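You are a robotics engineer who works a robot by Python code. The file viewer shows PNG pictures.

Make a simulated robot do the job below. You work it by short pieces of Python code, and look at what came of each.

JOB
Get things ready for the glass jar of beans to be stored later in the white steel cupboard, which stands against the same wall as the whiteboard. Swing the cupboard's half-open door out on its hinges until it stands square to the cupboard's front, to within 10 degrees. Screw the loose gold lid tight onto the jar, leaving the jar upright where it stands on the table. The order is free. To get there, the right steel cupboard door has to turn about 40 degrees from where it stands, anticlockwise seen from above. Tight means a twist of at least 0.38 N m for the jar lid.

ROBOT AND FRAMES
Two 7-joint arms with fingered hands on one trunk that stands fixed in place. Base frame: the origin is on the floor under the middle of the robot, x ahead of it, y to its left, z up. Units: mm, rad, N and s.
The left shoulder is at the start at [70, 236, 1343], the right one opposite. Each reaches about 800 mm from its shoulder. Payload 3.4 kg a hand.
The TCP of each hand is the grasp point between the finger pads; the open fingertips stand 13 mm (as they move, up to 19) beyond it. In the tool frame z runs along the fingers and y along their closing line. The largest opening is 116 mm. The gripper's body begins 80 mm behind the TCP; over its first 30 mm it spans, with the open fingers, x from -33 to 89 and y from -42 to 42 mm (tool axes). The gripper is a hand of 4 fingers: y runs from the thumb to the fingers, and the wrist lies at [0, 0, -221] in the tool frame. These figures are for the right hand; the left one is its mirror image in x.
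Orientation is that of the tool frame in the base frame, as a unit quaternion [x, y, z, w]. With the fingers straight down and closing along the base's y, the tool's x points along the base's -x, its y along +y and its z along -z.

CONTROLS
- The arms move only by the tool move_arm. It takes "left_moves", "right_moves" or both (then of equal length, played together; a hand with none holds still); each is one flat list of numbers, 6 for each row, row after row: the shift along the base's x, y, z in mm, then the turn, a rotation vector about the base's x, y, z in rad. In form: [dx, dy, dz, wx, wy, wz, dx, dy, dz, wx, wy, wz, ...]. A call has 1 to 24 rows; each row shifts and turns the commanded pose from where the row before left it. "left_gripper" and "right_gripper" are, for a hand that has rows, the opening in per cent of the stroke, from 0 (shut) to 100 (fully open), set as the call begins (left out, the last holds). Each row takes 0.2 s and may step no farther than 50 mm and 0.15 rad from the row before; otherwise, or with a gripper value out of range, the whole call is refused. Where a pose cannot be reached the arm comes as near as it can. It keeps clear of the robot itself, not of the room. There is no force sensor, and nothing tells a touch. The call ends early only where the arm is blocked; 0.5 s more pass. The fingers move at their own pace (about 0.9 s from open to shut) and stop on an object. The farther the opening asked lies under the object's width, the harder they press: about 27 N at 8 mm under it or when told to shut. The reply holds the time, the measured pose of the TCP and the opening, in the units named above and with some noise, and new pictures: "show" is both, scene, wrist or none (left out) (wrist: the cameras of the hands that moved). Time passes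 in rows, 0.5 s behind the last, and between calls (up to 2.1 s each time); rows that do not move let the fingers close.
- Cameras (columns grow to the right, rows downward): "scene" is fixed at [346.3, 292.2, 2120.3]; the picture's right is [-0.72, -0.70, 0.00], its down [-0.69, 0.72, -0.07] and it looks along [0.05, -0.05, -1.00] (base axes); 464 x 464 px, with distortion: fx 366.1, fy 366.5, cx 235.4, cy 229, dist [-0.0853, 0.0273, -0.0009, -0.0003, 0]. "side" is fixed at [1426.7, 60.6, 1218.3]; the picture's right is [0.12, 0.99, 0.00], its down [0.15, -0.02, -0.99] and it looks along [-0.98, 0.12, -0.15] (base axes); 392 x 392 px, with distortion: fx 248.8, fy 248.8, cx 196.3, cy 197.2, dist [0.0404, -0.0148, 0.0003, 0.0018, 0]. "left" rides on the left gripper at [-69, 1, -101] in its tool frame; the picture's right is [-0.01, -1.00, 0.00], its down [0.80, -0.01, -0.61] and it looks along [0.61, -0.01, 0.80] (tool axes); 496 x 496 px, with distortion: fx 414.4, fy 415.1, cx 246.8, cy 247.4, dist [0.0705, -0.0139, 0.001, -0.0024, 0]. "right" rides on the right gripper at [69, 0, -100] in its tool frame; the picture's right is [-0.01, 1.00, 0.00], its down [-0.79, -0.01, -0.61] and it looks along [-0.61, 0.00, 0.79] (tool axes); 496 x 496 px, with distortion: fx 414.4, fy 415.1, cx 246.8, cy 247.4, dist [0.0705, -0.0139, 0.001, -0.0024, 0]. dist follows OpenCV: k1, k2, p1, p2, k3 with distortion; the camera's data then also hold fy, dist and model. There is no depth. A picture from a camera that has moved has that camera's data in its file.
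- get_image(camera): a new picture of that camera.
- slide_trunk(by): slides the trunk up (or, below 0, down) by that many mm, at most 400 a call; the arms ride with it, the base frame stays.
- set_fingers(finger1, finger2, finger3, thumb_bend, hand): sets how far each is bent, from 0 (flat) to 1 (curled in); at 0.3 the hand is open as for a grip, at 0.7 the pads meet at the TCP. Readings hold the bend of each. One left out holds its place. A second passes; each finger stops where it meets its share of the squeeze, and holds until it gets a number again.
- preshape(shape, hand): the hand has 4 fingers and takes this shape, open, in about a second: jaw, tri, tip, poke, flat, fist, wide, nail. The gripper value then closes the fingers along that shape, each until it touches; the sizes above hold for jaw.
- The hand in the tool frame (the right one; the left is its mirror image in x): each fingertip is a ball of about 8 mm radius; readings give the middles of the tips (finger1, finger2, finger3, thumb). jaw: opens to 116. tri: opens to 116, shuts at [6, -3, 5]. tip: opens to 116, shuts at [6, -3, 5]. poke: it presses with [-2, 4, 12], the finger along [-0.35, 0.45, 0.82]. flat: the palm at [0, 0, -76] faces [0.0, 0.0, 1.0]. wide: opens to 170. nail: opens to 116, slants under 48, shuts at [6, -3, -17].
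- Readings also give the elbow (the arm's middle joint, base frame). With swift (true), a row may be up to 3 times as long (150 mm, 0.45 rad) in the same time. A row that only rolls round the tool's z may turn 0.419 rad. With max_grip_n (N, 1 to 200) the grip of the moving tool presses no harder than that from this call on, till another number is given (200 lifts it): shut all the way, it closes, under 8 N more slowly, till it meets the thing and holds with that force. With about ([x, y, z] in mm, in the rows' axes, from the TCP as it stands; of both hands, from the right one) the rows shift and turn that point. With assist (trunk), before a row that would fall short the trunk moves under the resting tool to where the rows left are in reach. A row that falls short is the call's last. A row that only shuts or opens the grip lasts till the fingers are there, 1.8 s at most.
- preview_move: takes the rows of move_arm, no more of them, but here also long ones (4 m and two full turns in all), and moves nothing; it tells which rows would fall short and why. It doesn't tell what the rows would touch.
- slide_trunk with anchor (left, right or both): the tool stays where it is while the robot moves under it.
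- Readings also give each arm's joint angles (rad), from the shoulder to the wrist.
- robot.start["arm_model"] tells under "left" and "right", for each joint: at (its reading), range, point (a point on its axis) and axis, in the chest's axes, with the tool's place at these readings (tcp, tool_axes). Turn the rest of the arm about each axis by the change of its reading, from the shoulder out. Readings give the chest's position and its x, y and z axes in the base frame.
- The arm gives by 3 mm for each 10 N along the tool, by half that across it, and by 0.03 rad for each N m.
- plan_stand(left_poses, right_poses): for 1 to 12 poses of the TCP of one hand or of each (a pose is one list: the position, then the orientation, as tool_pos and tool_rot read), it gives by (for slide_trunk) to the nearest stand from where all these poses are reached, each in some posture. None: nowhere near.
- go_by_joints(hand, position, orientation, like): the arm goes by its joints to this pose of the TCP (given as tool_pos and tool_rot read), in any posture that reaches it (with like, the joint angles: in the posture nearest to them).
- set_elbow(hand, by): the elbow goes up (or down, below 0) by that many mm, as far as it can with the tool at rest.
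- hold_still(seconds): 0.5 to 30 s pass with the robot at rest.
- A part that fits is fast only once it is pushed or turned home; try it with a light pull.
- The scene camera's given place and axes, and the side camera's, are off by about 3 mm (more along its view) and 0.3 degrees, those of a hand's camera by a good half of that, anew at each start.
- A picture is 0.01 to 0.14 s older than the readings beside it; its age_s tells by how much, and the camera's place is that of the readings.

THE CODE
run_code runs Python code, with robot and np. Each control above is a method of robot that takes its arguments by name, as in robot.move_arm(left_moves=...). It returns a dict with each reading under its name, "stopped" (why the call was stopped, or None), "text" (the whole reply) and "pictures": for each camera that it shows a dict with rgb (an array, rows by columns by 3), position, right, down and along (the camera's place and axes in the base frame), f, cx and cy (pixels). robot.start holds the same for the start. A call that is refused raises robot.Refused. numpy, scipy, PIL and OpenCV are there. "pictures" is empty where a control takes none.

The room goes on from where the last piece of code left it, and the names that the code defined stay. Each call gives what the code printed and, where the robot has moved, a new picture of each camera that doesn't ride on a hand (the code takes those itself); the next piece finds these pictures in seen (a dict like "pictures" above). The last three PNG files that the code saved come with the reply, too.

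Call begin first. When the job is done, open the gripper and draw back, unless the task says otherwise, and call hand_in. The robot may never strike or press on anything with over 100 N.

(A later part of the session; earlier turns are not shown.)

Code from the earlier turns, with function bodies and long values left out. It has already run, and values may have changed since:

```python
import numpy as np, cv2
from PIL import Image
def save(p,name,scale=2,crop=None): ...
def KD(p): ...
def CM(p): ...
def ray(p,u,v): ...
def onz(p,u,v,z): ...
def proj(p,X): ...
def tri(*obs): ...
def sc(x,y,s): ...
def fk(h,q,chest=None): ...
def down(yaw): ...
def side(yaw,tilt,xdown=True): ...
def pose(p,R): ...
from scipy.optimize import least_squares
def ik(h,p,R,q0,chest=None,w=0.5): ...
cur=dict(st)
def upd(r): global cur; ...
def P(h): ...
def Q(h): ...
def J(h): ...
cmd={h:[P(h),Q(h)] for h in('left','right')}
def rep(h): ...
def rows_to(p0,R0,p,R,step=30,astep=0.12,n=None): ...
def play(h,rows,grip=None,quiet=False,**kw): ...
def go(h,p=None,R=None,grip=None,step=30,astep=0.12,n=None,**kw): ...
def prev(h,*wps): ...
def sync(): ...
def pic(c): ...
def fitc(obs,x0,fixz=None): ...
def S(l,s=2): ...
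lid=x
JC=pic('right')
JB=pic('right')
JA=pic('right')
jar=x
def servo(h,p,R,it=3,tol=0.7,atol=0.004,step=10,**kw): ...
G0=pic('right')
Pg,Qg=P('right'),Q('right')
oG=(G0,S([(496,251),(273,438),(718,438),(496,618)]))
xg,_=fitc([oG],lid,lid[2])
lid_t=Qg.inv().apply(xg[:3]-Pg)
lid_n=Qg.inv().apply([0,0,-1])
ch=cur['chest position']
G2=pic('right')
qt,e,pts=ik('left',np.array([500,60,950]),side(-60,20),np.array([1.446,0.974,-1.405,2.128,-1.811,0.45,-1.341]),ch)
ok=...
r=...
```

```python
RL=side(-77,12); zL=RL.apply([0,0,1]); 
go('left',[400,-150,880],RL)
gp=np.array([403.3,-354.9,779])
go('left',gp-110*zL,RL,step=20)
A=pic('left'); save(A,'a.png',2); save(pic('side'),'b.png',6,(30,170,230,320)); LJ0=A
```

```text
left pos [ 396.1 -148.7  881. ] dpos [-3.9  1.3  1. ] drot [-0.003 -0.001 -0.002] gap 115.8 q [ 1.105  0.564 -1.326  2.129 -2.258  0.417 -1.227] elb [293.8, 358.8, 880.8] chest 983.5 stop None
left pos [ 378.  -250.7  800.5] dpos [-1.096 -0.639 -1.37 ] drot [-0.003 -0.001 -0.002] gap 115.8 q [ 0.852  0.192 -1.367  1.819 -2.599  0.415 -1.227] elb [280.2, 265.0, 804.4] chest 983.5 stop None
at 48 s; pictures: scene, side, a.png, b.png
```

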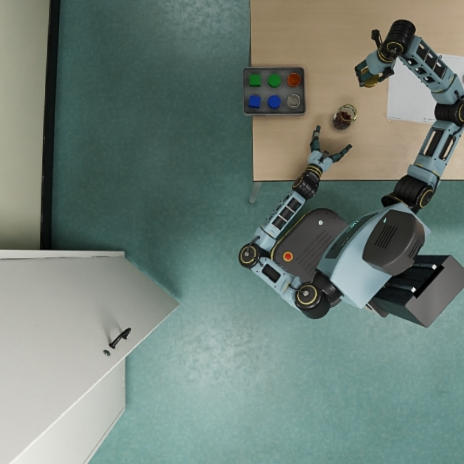

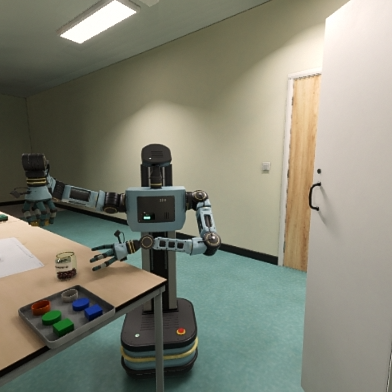

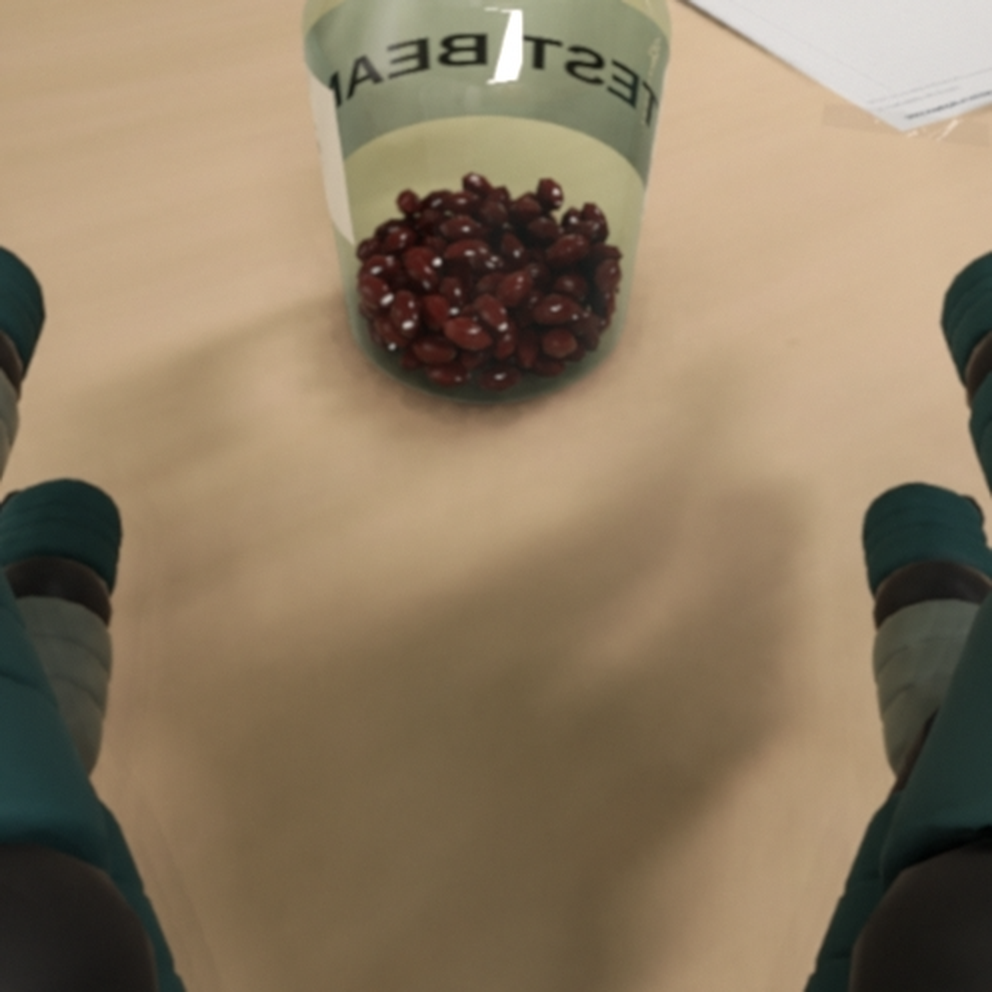

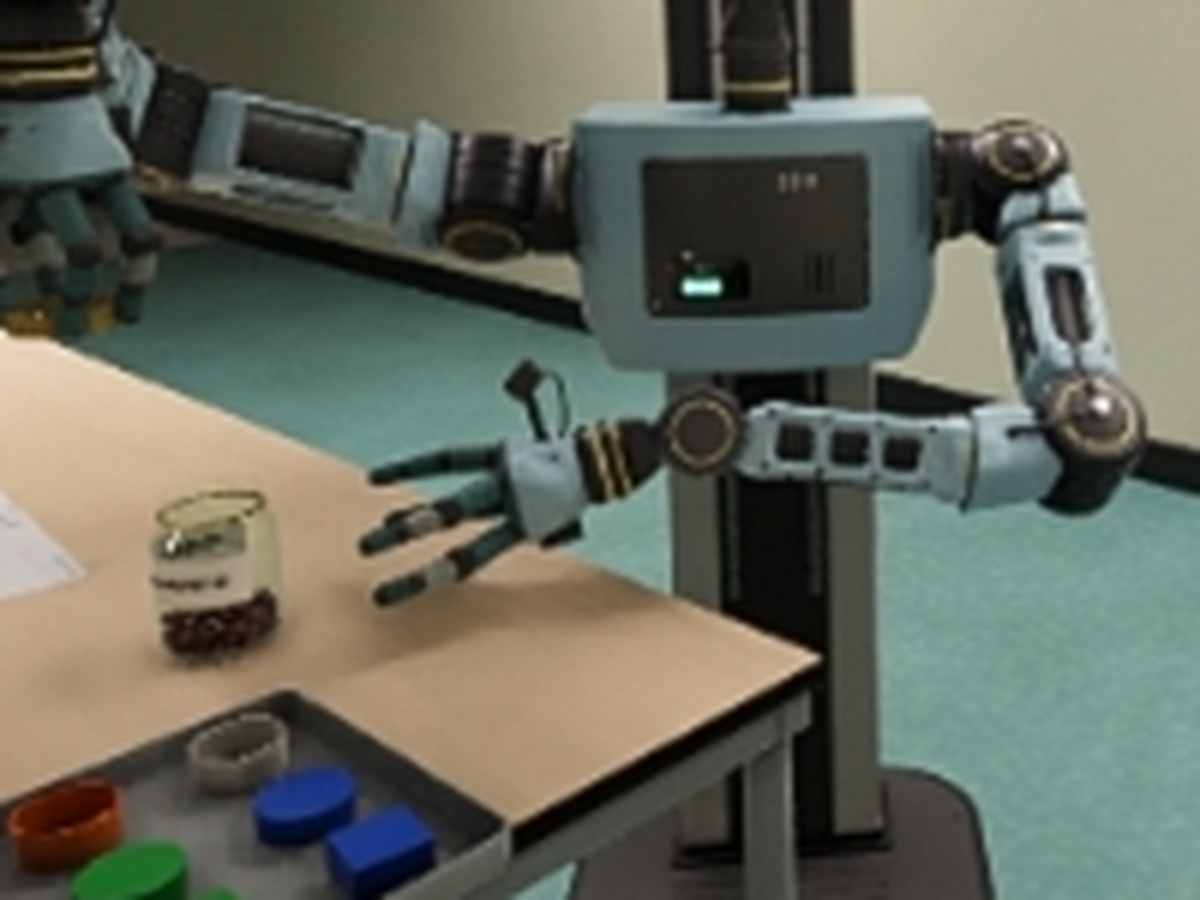

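```python
def sil(p,uv,c):
    o,d=ray(p,*sc(*uv,2)); dd=d[:2]/np.linalg.norm(d[:2]); t=((c[:2]-o[:2])@dd)/np.linalg.norm(d[:2]); X=o+t*d; return round(float(np.hypot(*(X[:2]-c[:2]))),1),round(float(X[2]),1)
for uv in((304,40),(671,40),(330,200),(646,200),(349,310),(627,310)): print(uv,sil(A,uv,jar))
go('left',gp-45*zL+[0,0,1],RL,step=15)
A=pic('left'); save(A,'a.png',2)
for_l=A
servo('left',gp+3*zL+[0,0,2],RL,step=10)
A=pic('left'); save(A,'c.png',2); save(pic('side'),'b.png',6,(30,170,230,320))
```

```text
(304, 40) (38.6, 818.9)
(671, 40) (37.8, 819.5)
(330, 200) (38.6, 784.2)
(646, 200) (38.0, 784.7)
(349, 310) (38.3, 752.6)
(627, 310) (37.7, 753.1)
left pos [ 392.1 -311.5  789.9] dpos [-1.298  0.512  0.544] drot [-0.003 -0.001 -0.002] gap 115.8 q [ 0.885 -0.031 -1.395  1.532 -2.583  0.351 -1.255] elb [283.3, 198.3, 814.4] chest 983.5 stop None
left pos [ 404.  -357.4  781.4] dpos [0.04  0.359 1.024] drot [-0.002 -0.001 -0.   ] gap 115.8 q [ 0.946 -0.209 -1.443  1.26  -2.515  0.251 -1.283] elb [281.9, 152.7, 831.5] chest 983.5 stop None
at 53 s; pictures: scene, side, a.png, c.png, b.png
```

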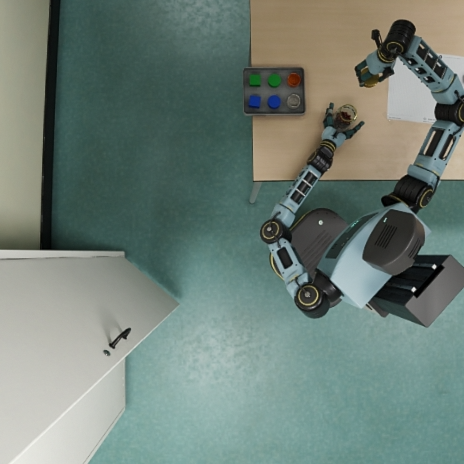

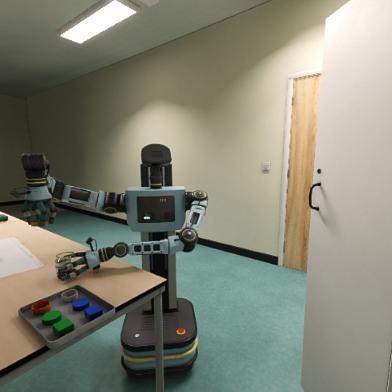

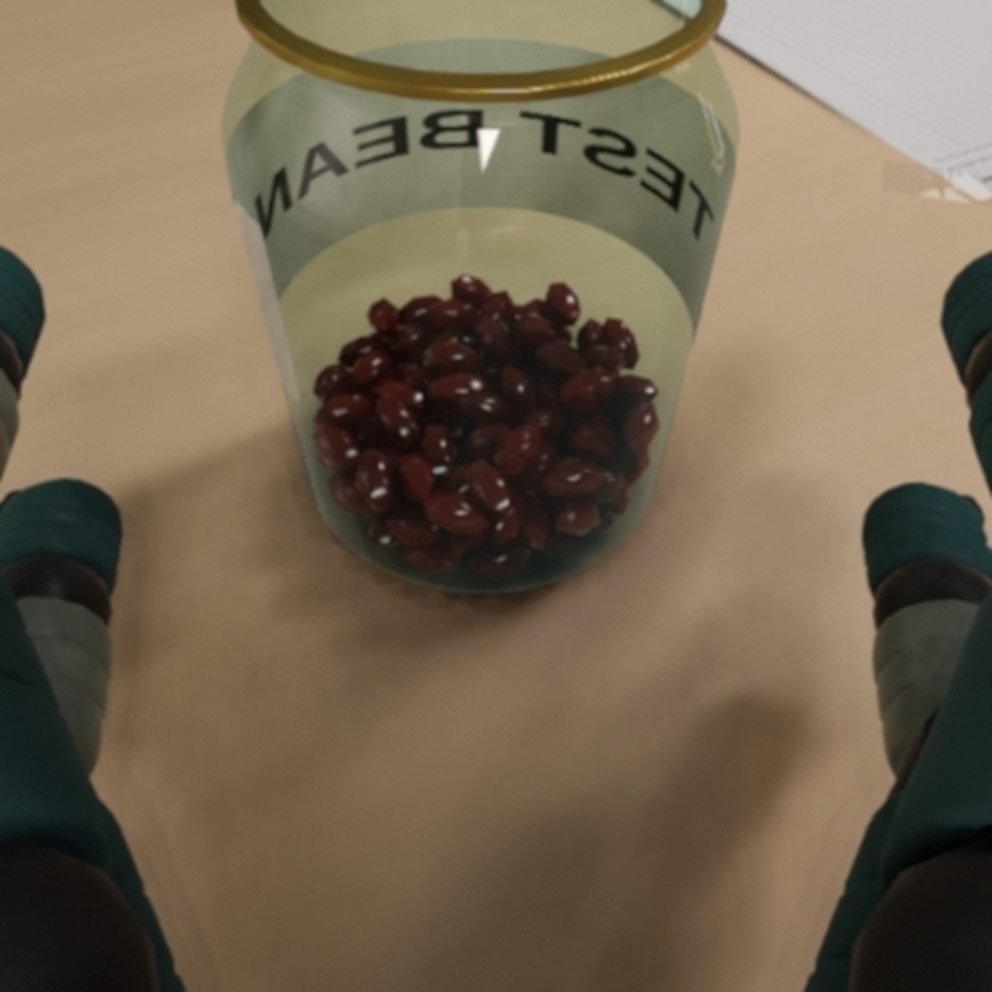

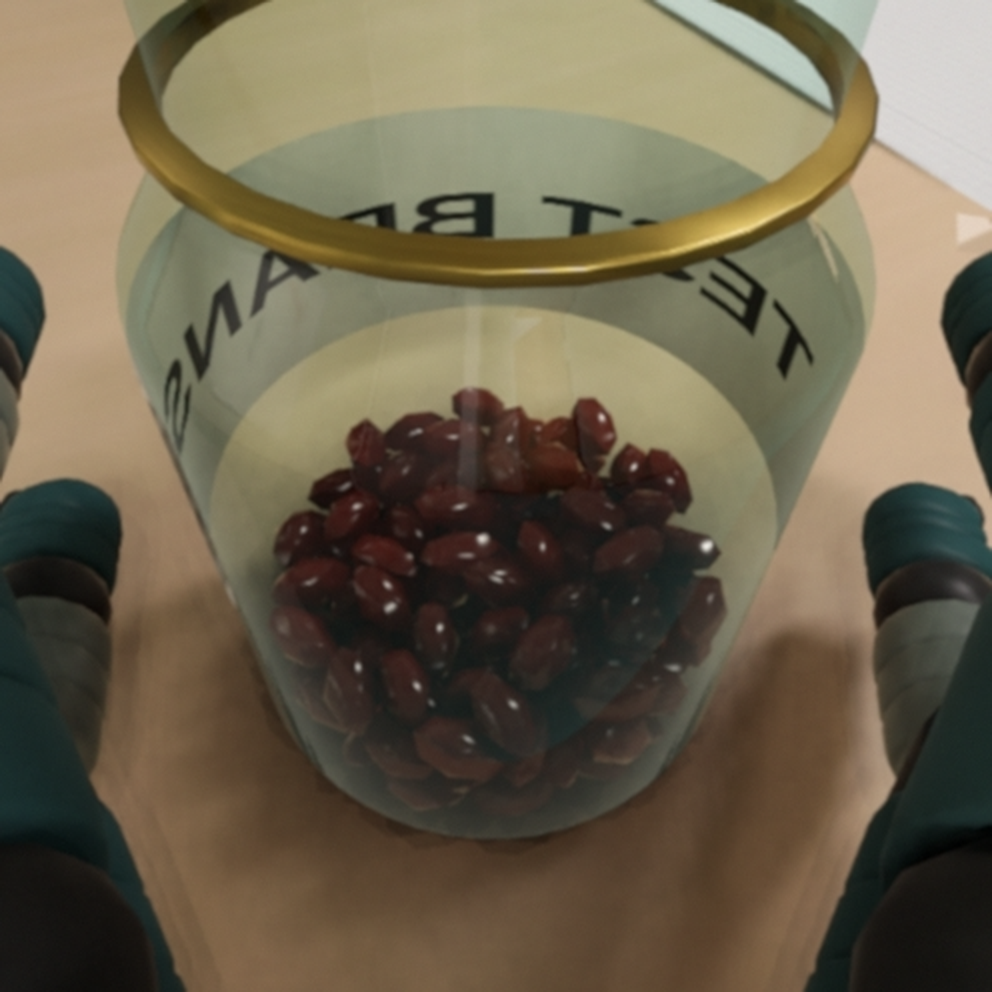

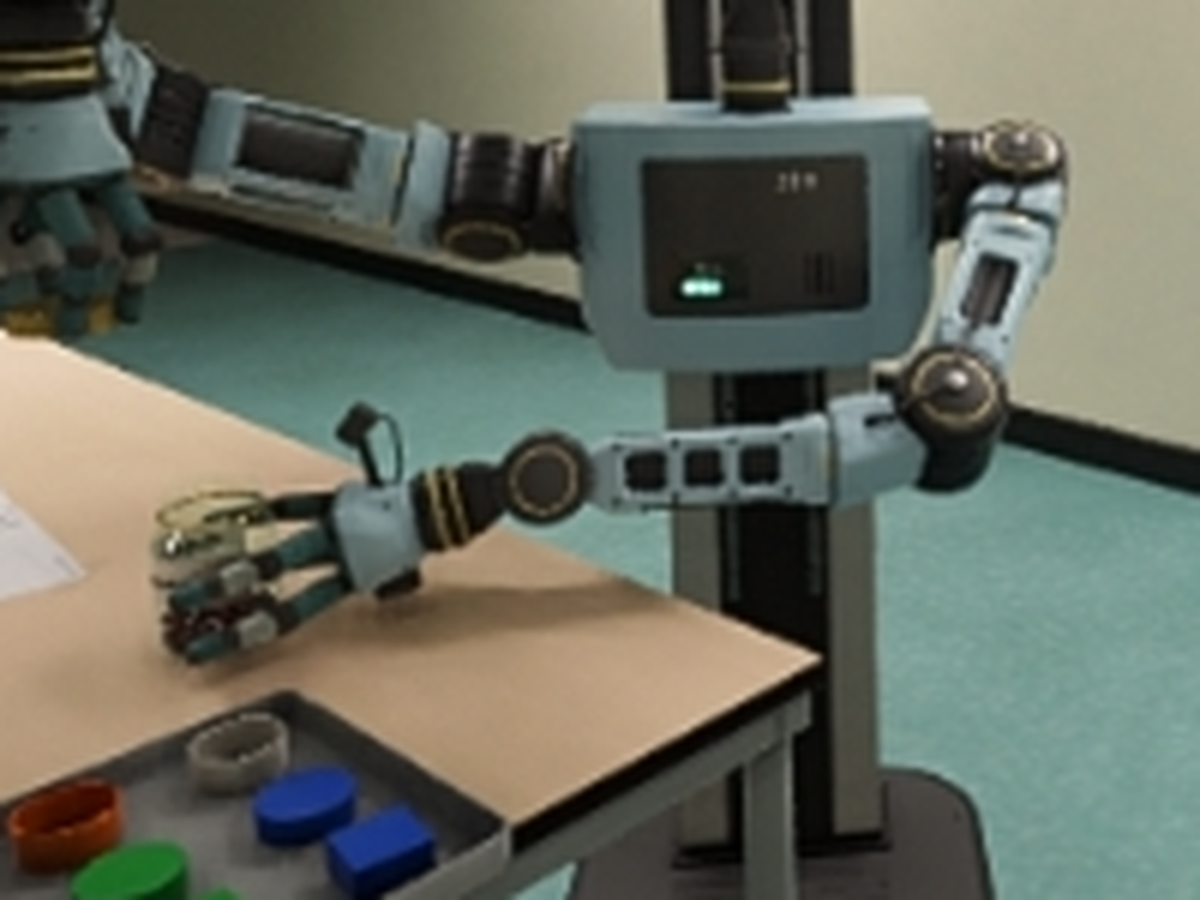

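```python
LJ1=A
play('left',[[0]*6]*3,grip=74)
play('left',[[0]*6]*5,grip=0,max_grip_n=10)
play('left',[[0]*6]*3,grip=0,max_grip_n=40)
print(cur['left_fingertips'])
A=pic('left'); LJ2=A; save(A,'c.png',2)
for uv in((128,10),(875,10),(150,70),(853,70)): print(uv,sil(LJ1,uv,jar))
def enh(p,crop,s=5):
    a=p['rgb'][crop[1]:crop[3],crop[0]:crop[2]].astype(np.float32)
    b=cv2.GaussianBlur(a,(0,0),12); a=np.clip(128+(cv2.GaussianBlur(a,(0,0),0.7)-b)*8,0,255).astype(np.uint8)
    return cv2.resize(a,None,fx=s,fy=s,interpolation=cv2.INTER_CUBIC)
Image.fromarray(enh(JA,(150,20,350,220))).save('a.png')
for p,uv in((JA,(489,402)),(JB,(497,406)),(JC,(497,415))):
    print([(z,round(float(np.hypot(*(onz(p,*sc(*uv,2),z)[:2]-jar[:2]))),1)) for z in (835,840,845,850,855)])
```

```text
left pos [ 404.  -357.4  781.4] dpos [0.04  0.359 1.024] drot [-0.003 -0.001 -0.002] gap 84.6 q [ 0.946 -0.209 -1.443  1.26  -2.515  0.251 -1.283] elb [281.9, 152.7, 831.5] chest 983.5 stop None
left pos [ 403.6 -357.2  781.5] dpos [-0.36   0.559  1.124] drot [ 0.004  0.005 -0.001] gap 65.9 q [ 0.953 -0.208 -1.445  1.264 -2.506  0.262 -1.279] elb [286.0, 153.8, 834.6] chest 983.5 stop None
left pos [ 403.6 -357.1  781.6] dpos [-0.36   0.659  1.224] drot [ 0.007  0.007 -0.004] gap 63.3 q [ 0.953 -0.208 -1.445  1.265 -2.506  0.264 -1.279] elb [286.0, 153.8, 834.6] chest 983.5 stop None
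[[-18.5, 41.7, 4.7], [19.5, 42.2, 5.9], [19.2, -39.8, 4.5], [-19.2, -38.6, 3.7]]
(128, 10) (29.3, 842.5)
(875, 10) (29.7, 843.3)
(150, 70) (29.1, 838.3)
(853, 70) (29.5, 839.2)
[(835, 36.7), (840, 33.8), (845, 30.8), (850, 27.8), (855, 24.8)]
[(835, 37.3), (840, 34.2), (845, 31.2), (850, 28.1), (855, 25.0)]
[(835, 37.4), (840, 34.2), (845, 31.1), (850, 28.0), (855, 24.8)]
at 59 s; pictures: scene, side, c.png, a.png
```

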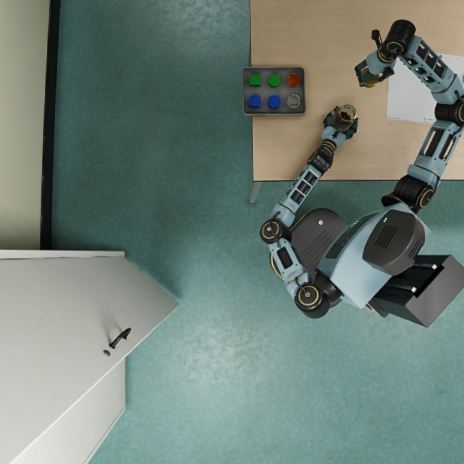

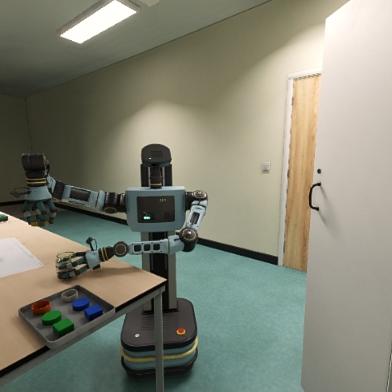

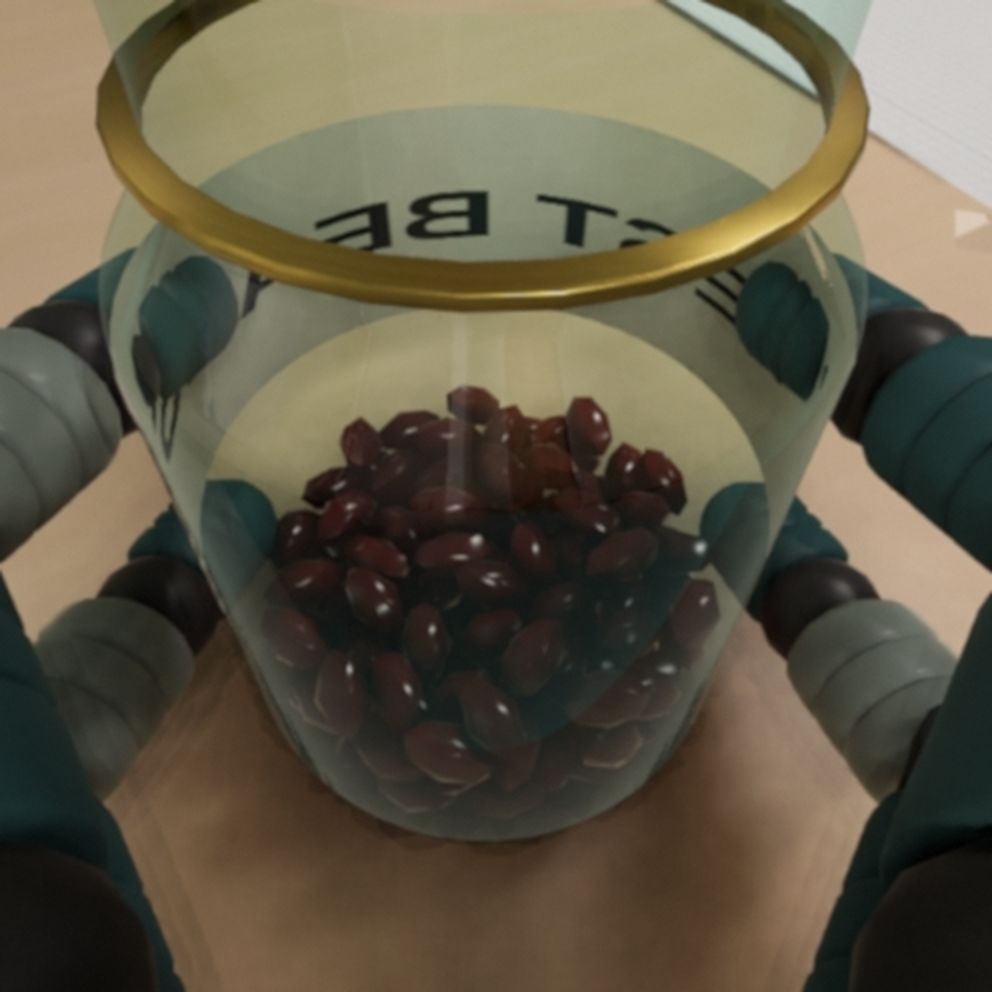

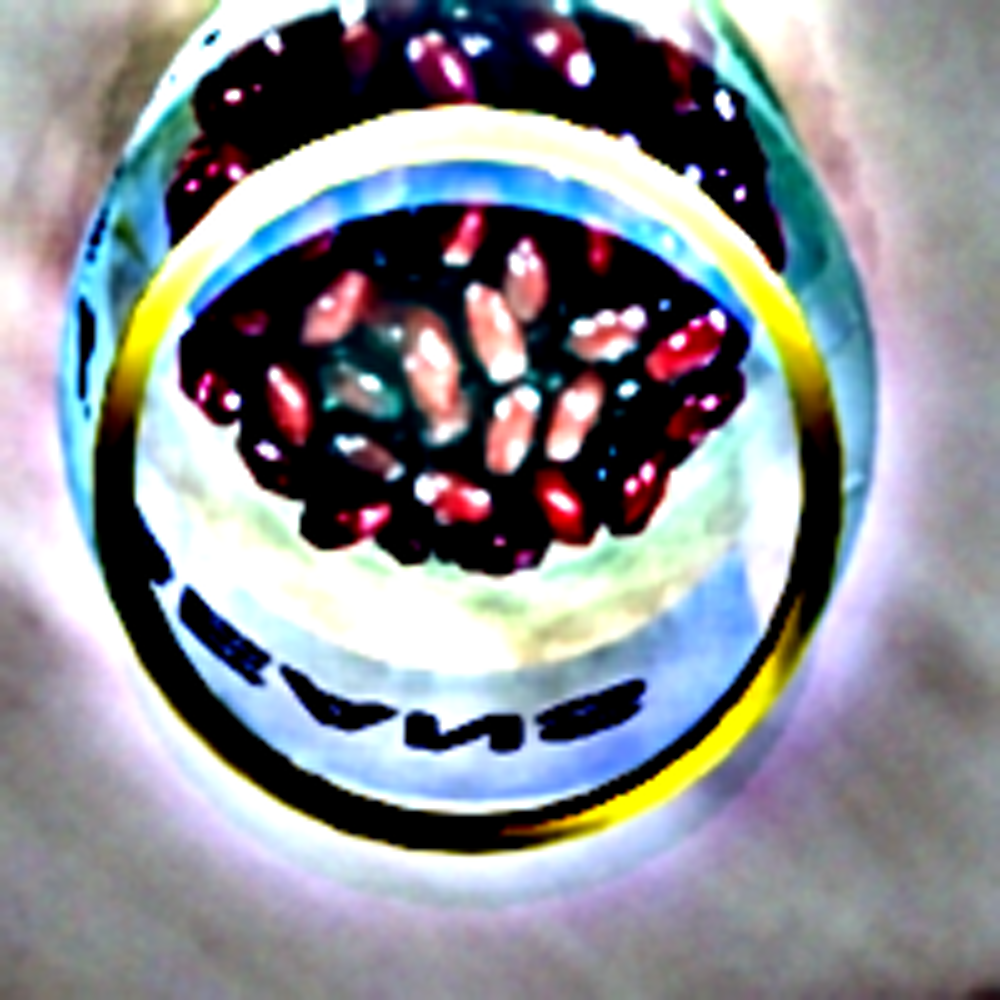

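```python
def gold_outer(p,c,z,r=32.3,angs=np.arange(0,360,6),span=4):
    # radial search for the outer edge of the gold ring
    im=cv2.GaussianBlur(p['rgb'].astype(np.float32),(0,0),0.7)
    g=((im[...,0]+im[...,1])/2-im[...,2])/(im.sum(2)/3+20)
    out=[]
    for a in np.radians(angs):
        rs=np.linspace(r-span,r+span,81); X=np.c_[c[0]+rs*np.cos(a),c[1]+rs*np.sin(a),np.full(81,z)]
        uv=proj(p,X).astype(np.float32)
        if uv.min()<2 or uv.max()>493: continue
        v=cv2.remap(g,uv[None,:,0],uv[None,:,1],cv2.INTER_LINEAR)[0]
        d=np.convolve(np.gradient(v),np.ones(5)/5,'same'); i=np.argmin(d[3:-3])+3
        if d[i]<-0.01: out.append(tuple(uv[i]))
    return out
def fitr(obs,x0,z,r=None):
    def f(x):
        return [np.hypot(*(onz(p,u,v,z)[:2]-x[:2]))-(r or x[2]) for p,pts in obs for u,v in pts]
    s=least_squares(f,[x0[0],x0[1],32.],loss='soft_l1',f_scale=0.2); return s.x,np.median(np.abs(s.fun)),len(s.fun)
for p in (JA,JB,JC,LJ1,LJ2): print(fitr([(p,gold_outer(p,jar,jar[2]))],jar,jar[2]))
for p,b in((LJ1,[(497,838),(330,780),(665,775)]),(LJ2,[(490,841),(325,780),(658,778)])): print([onz(p,*sc(*uv,2),743) for uv in b])
R1=down(180)
go('right',[403-35,-355,960],R1)
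A=pic('right'); JD=A; save(A,'a.png',2)
```

```text
(array([ 402.767, -355.742,   32.369]), np.float64(0.15947065905174895), 60)
(array([ 403.831, -355.196,   32.21 ]), np.float64(0.3730349278655325), 60)
(array([ 403.802, -353.963,   32.263]), np.float64(0.4530536739962727), 59)
(array([ 404.139, -359.134,   34.063]), np.float64(0.10247802926470584), 40)
(array([ 405.268, -356.988,   33.904]), np.float64(0.41950201908752405), 39)
[array([ 394.175, -319.141,  743.   ]), array([ 420.627, -321.711,  743.   ]), array([ 371.33 , -334.011,  743.   ])]
[array([ 393.98 , -316.963,  743.   ]), array([ 420.662, -319.949,  743.   ]), array([ 370.864, -332.025,  743.   ])]
right pos [ 369.  -354.7  957.9] dpos [ 1.   0.3 -2.1] drot [-0.002 -0.002 -0.004] gap 47.2 q [ 2.379  1.344 -1.815  1.937 -1.196  2.007 -0.915] elb [137.1, -495.9, 1042.8] chest 983.5 stop None
at 60 s; pictures: scene, side, a.png
```

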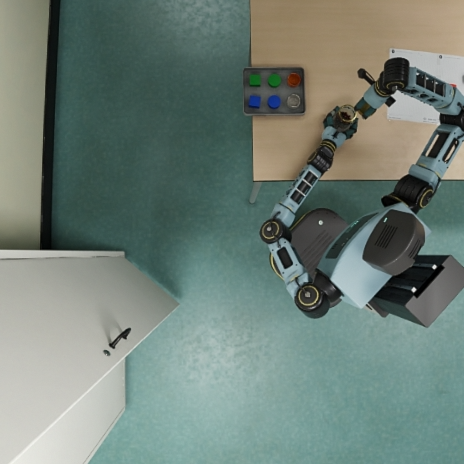

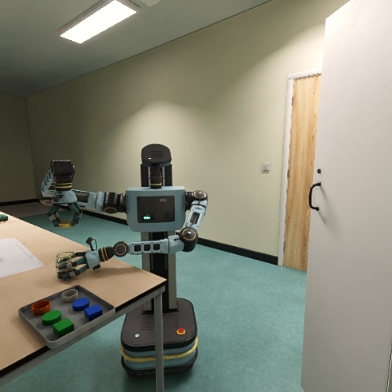

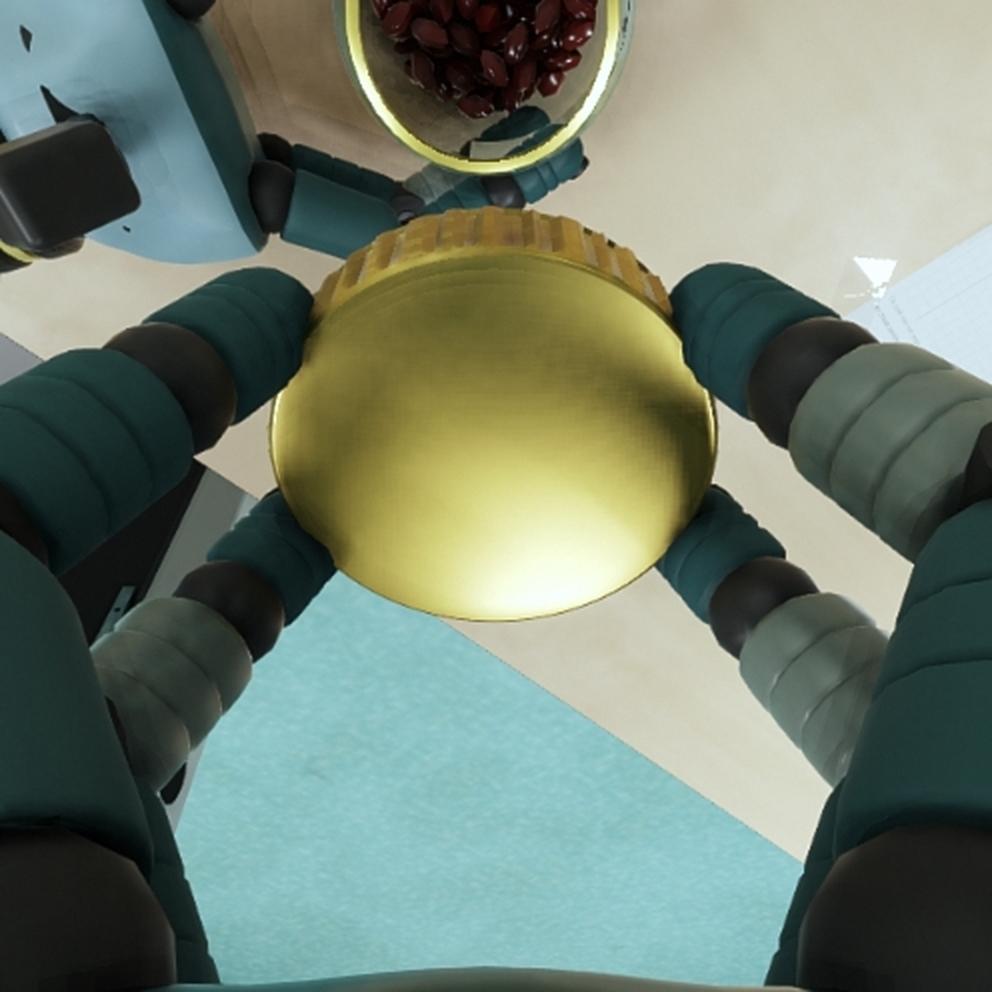

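```python
jc=np.array([404.4,-352.8])
print(fitr([(JD,gold_outer(JD,jc,jar[2]))],jc,jar[2]))
for uv in((138,205),(100,120),(40,250)):
    print([(z,round(float(np.hypot(*(onz(JD,*sc(*uv,2),z)[:2]-jc))),1)) for z in (860,875,890)])
go('right',[404,-353,930],down(180))
go('right',[404,-353,930],down(270),astep=0.15)
A=pic('right'); JE=A; save(A,'a.png',2)
print(fitr([(JE,gold_outer(JE,jc,jar[2],angs=np.arange(20,160,4)))],jc,jar[2],32.3))
save(pic('side'),'b.png',6,(20,150,200,310))
```

```text
(array([ 400.48 , -352.307,   29.374]), np.float64(0.7663291055987749), 33)
[(860, 87.3), (875, 79.7), (890, 72.1)]
[(860, 85.4), (875, 78.4), (890, 71.5)]
[(860, 115.5), (875, 105.7), (890, 96.0)]
right pos [ 403.8 -351.2  928.8] dpos [-0.2  1.8 -1.2] drot [-0.    -0.    -0.002] gap 47.2 q [ 2.334  1.281 -1.904  1.873 -1.246  1.888 -0.958] elb [150.4, -490.4, 1048.0] chest 983.8 stop None
right pos [ 403.3 -352.3  928.4] dpos [-0.7  0.7 -1.6] drot [ 0.004  0.001 -0.007] gap 47.2 q [ 2.246  1.293 -1.806  1.871 -1.264  1.909 -2.525] elb [154.5, -490.1, 1041.9] chest 983.7 stop None
(array([ 402.457, -353.252,   32.   ]), np.float64(0.09565092541103581), 35)
at 65 s; pictures: scene, side, a.png, b.png
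```

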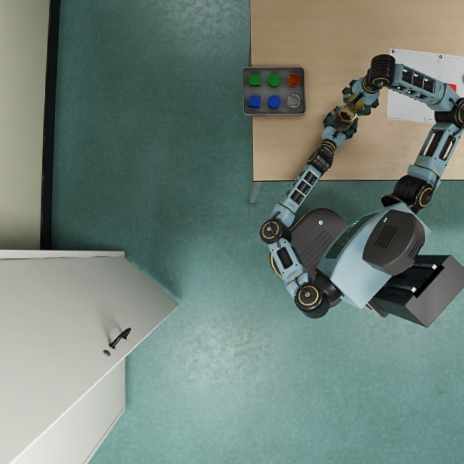

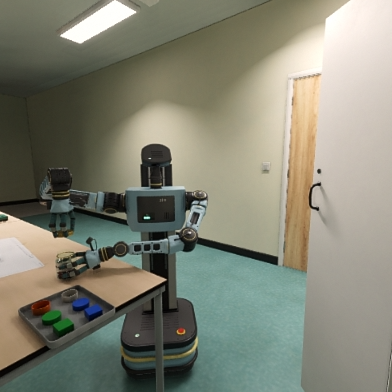

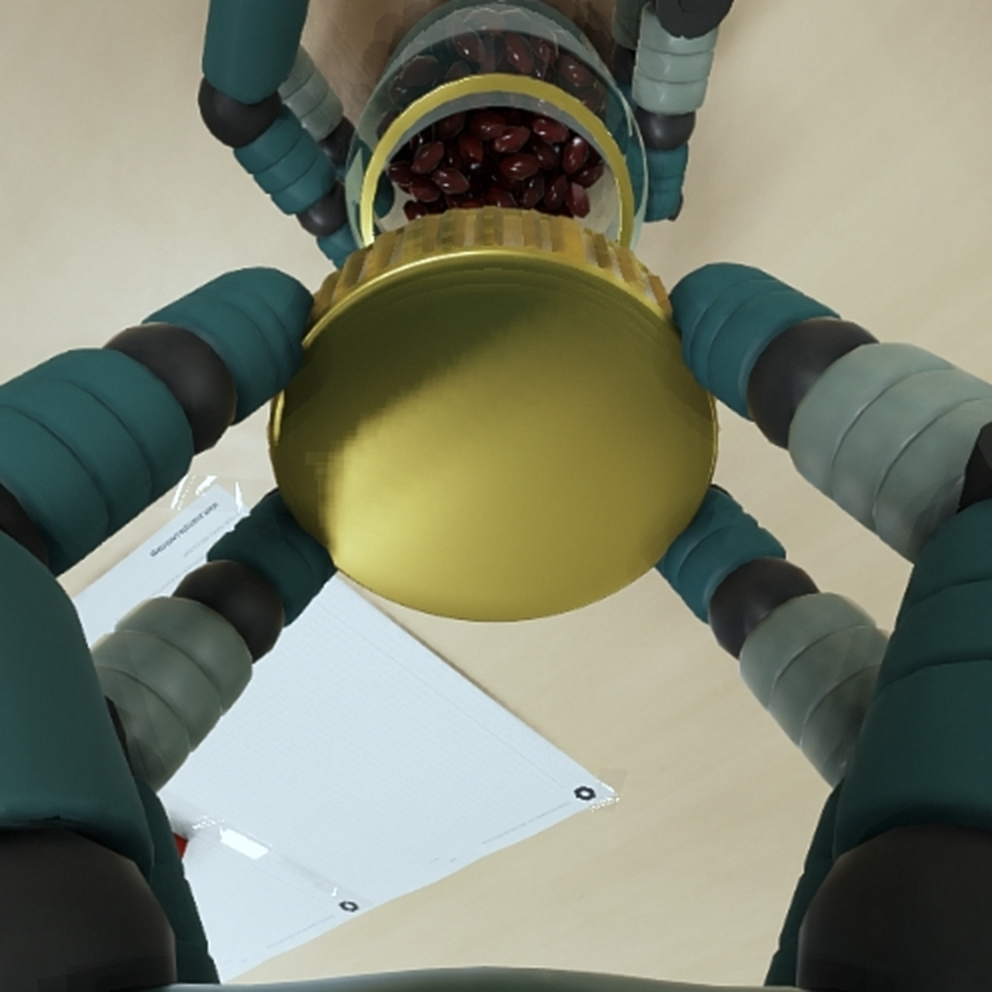

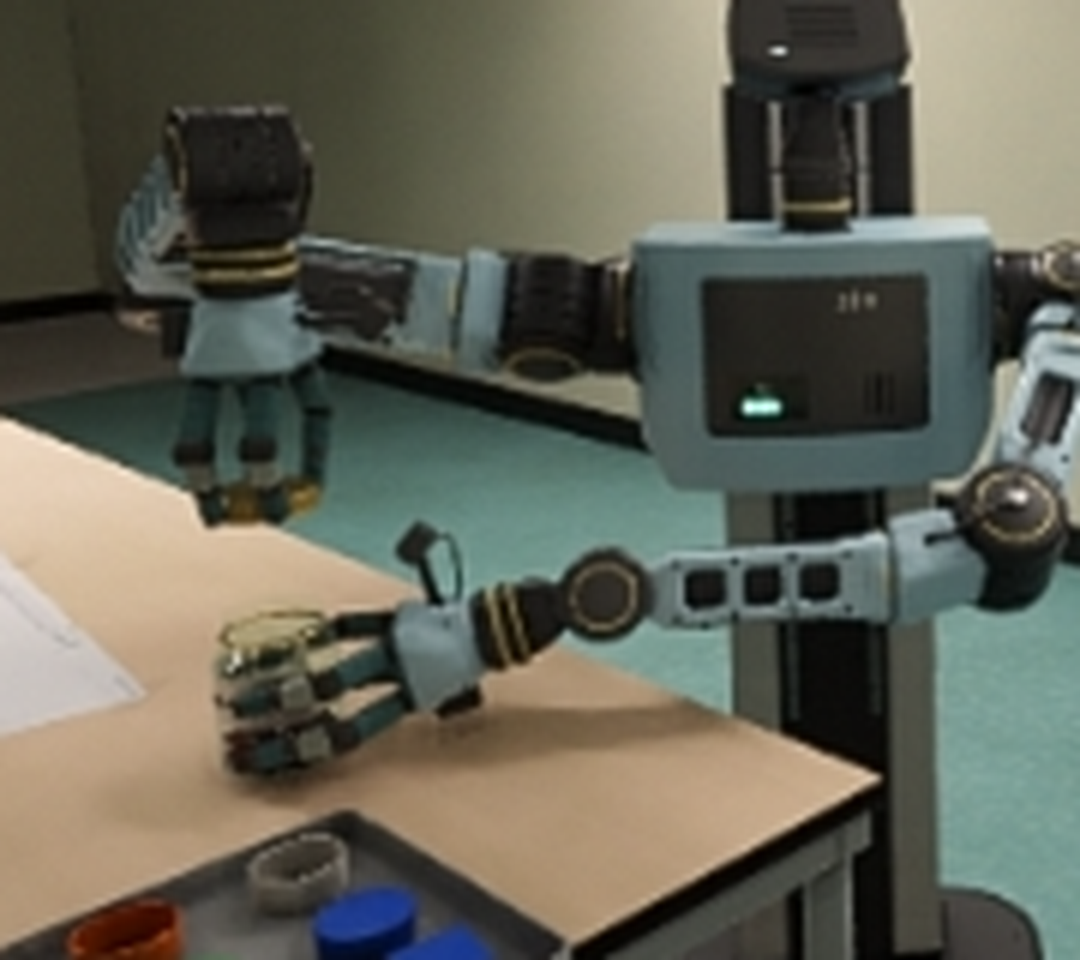

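```python
print(fitr([(JD,S([(490,175),(347,20),(622,20),(380,122),(590,122)]))],jc,jar[2],32.3))
jc=np.array([403.6,-353.3])
R0=down(278)
go('right',[*jc,885],R0,step=15)
servo('right',[*jc,866],R0,step=6)
A=pic('right'); B=pic('left'); save(A,'a.png',2); save(B,'c.png',2); save(pic('side'),'b.png',8,(30,190,150,300))
print(fitr([(A,gold_outer(A,jc,jar[2],angs=np.arange(60,140,4),span=2))],jc,jar[2],32.3))
```

```text
(array([ 403.191, -352.766,   32.   ]), np.float64(0.2748138107732103), 5)
right pos [ 402.6 -352.6  884. ] dpos [-1.   0.7 -1. ] drot [ 0.003  0.003 -0.005] gap 47.2 q [ 2.162  1.353 -1.829  1.953 -1.332  1.819 -2.663] elb [144.1, -496.0, 1027.4] chest 983.7 stop None
right pos [ 404.1 -352.7  864.6] dpos [ 0.5  0.6 -1.4] drot [-0.003 -0.003 -0.002] gap 47.2 q [ 2.124  1.368 -1.843  1.977 -1.367  1.775 -2.663] elb [144.5, -497.3, 1021.2] chest 983.7 stop None
(array([ 403.656, -353.65 ,   32.   ]), np.float64(0.10245829572710363), 20)
at 70 s; pictures: scene, side, a.png, c.png, b.png
```

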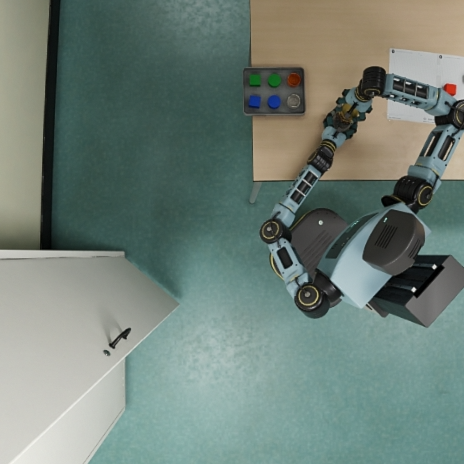

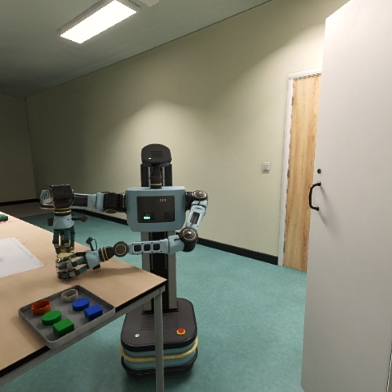

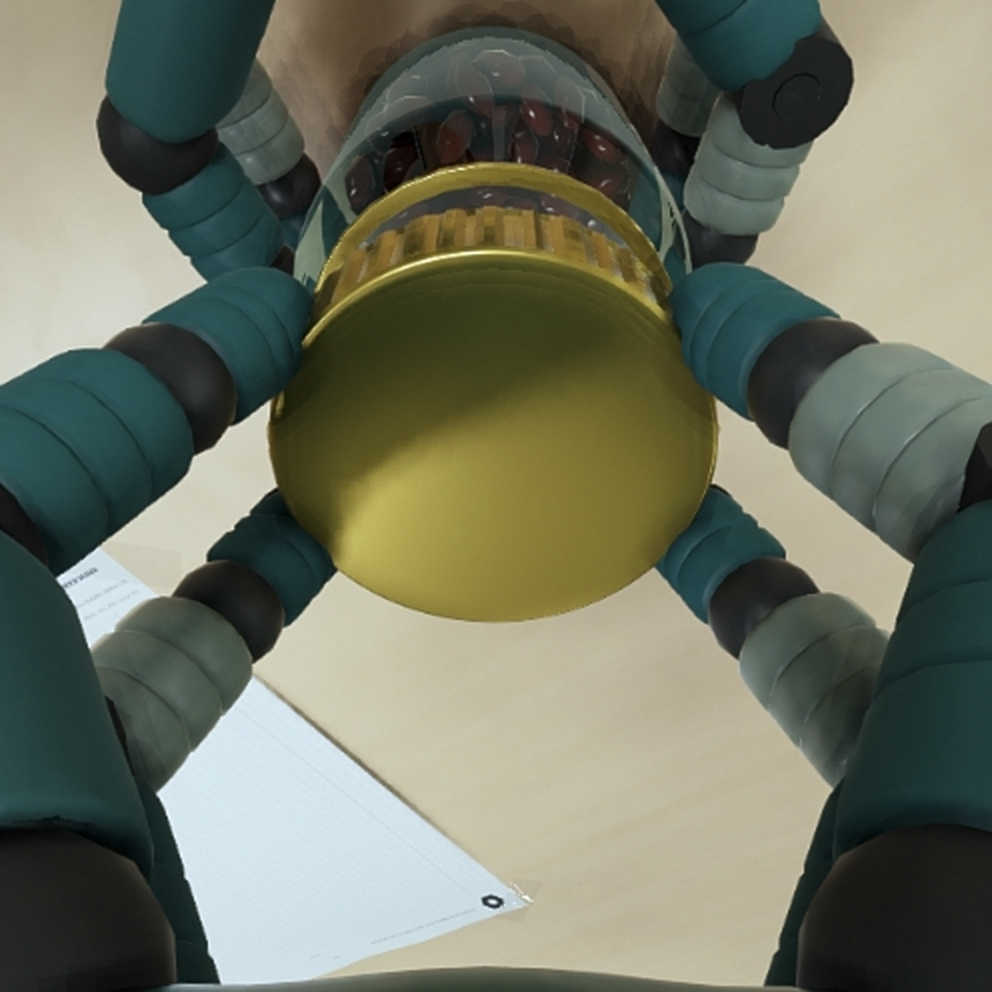

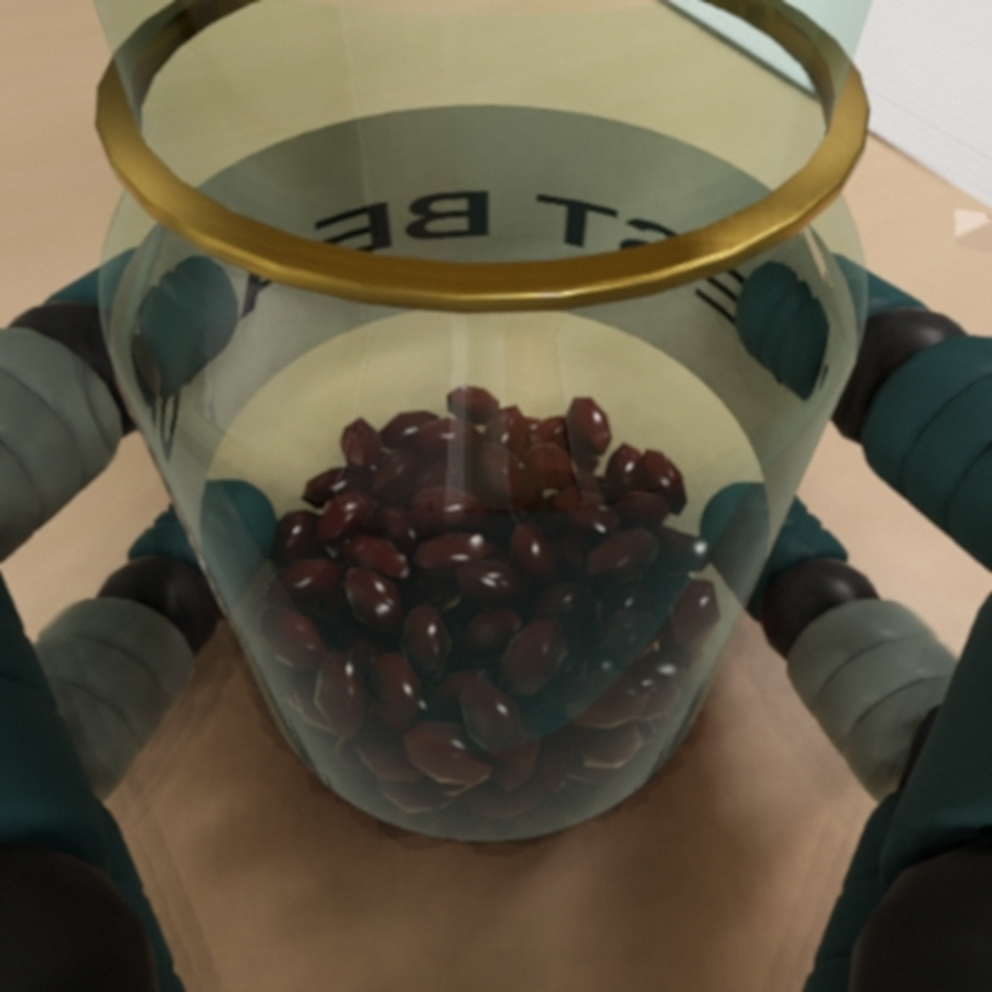

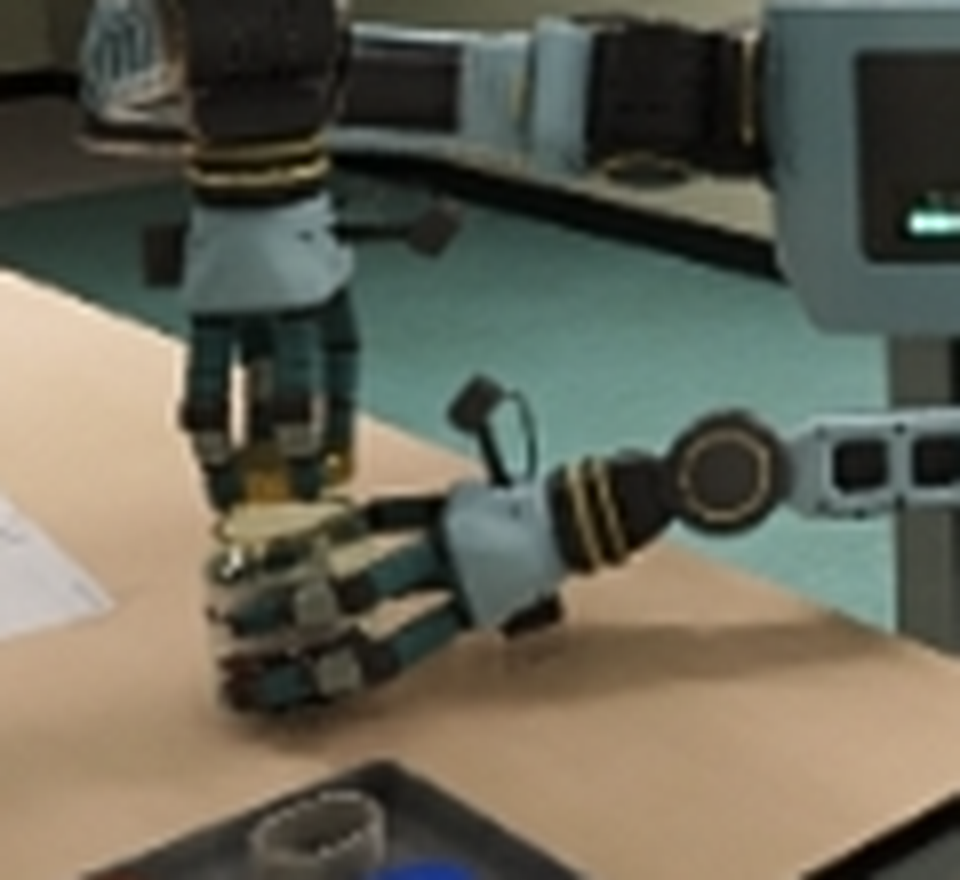

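```python
play('right',[[-0.4,-0.6,0,0,0,0],[0]*6])
ims=[]
for i in range(5):
    play('right',[[0,0,-2,0,0,0],[0]*6],quiet=True)
    print(cmd['right'][0],P('right'),(Q('right')*R0.inv()).as_rotvec(),cur['right_finger_gap'],P('left'))
    A=pic('right'); B=pic('left'); ims.append((A,B))
save(np.vstack([a['rgb'][60:170,100:400] for a,b in ims]),'a.png',2); save(np.vstack([b['rgb'][0:170] for a,b in ims]),'c.png',1.3)
```

```text
right pos [ 403.6 -354.5  864.7] dpos [ 0.4 -0.6 -1.3] drot [-0.003 -0.003 -0.002] gap 47.0 q [ 2.126  1.37  -1.843  1.977 -1.367  1.777 -2.665] elb [143.8, -500.2, 1017.5] chest 983.7 stop None
[ 403.2 -353.9  864. ] [ 403.4 -354.4  862.9] [-0.003 -0.003 -0.002] 47.0 [ 403.6 -357.   781.6]
[ 403.2 -353.9  862. ] [ 403.9 -352.9  861.7] [-0.003 -0.003 -0.002] 47.0 [ 403.7 -357.   781.6]
[ 403.2 -353.9  860. ] [ 404.3 -352.1  860.1] [-0.003 -0.003 -0.002] 47.0 [ 403.7 -357.   781.6]
[ 403.2 -353.9  858. ] [ 402.5 -353.6  858.6] [-0.003 -0.003 -0.002] 47.0 [ 403.5 -356.9  781.6]
[ 403.2 -353.9  856. ] [ 403.1 -353.   854.1] [-0.003 -0.003 -0.002] 47.0 [ 403.6 -357.   781.6]
at 76 s; pictures: scene, side, a.png, c.png
```

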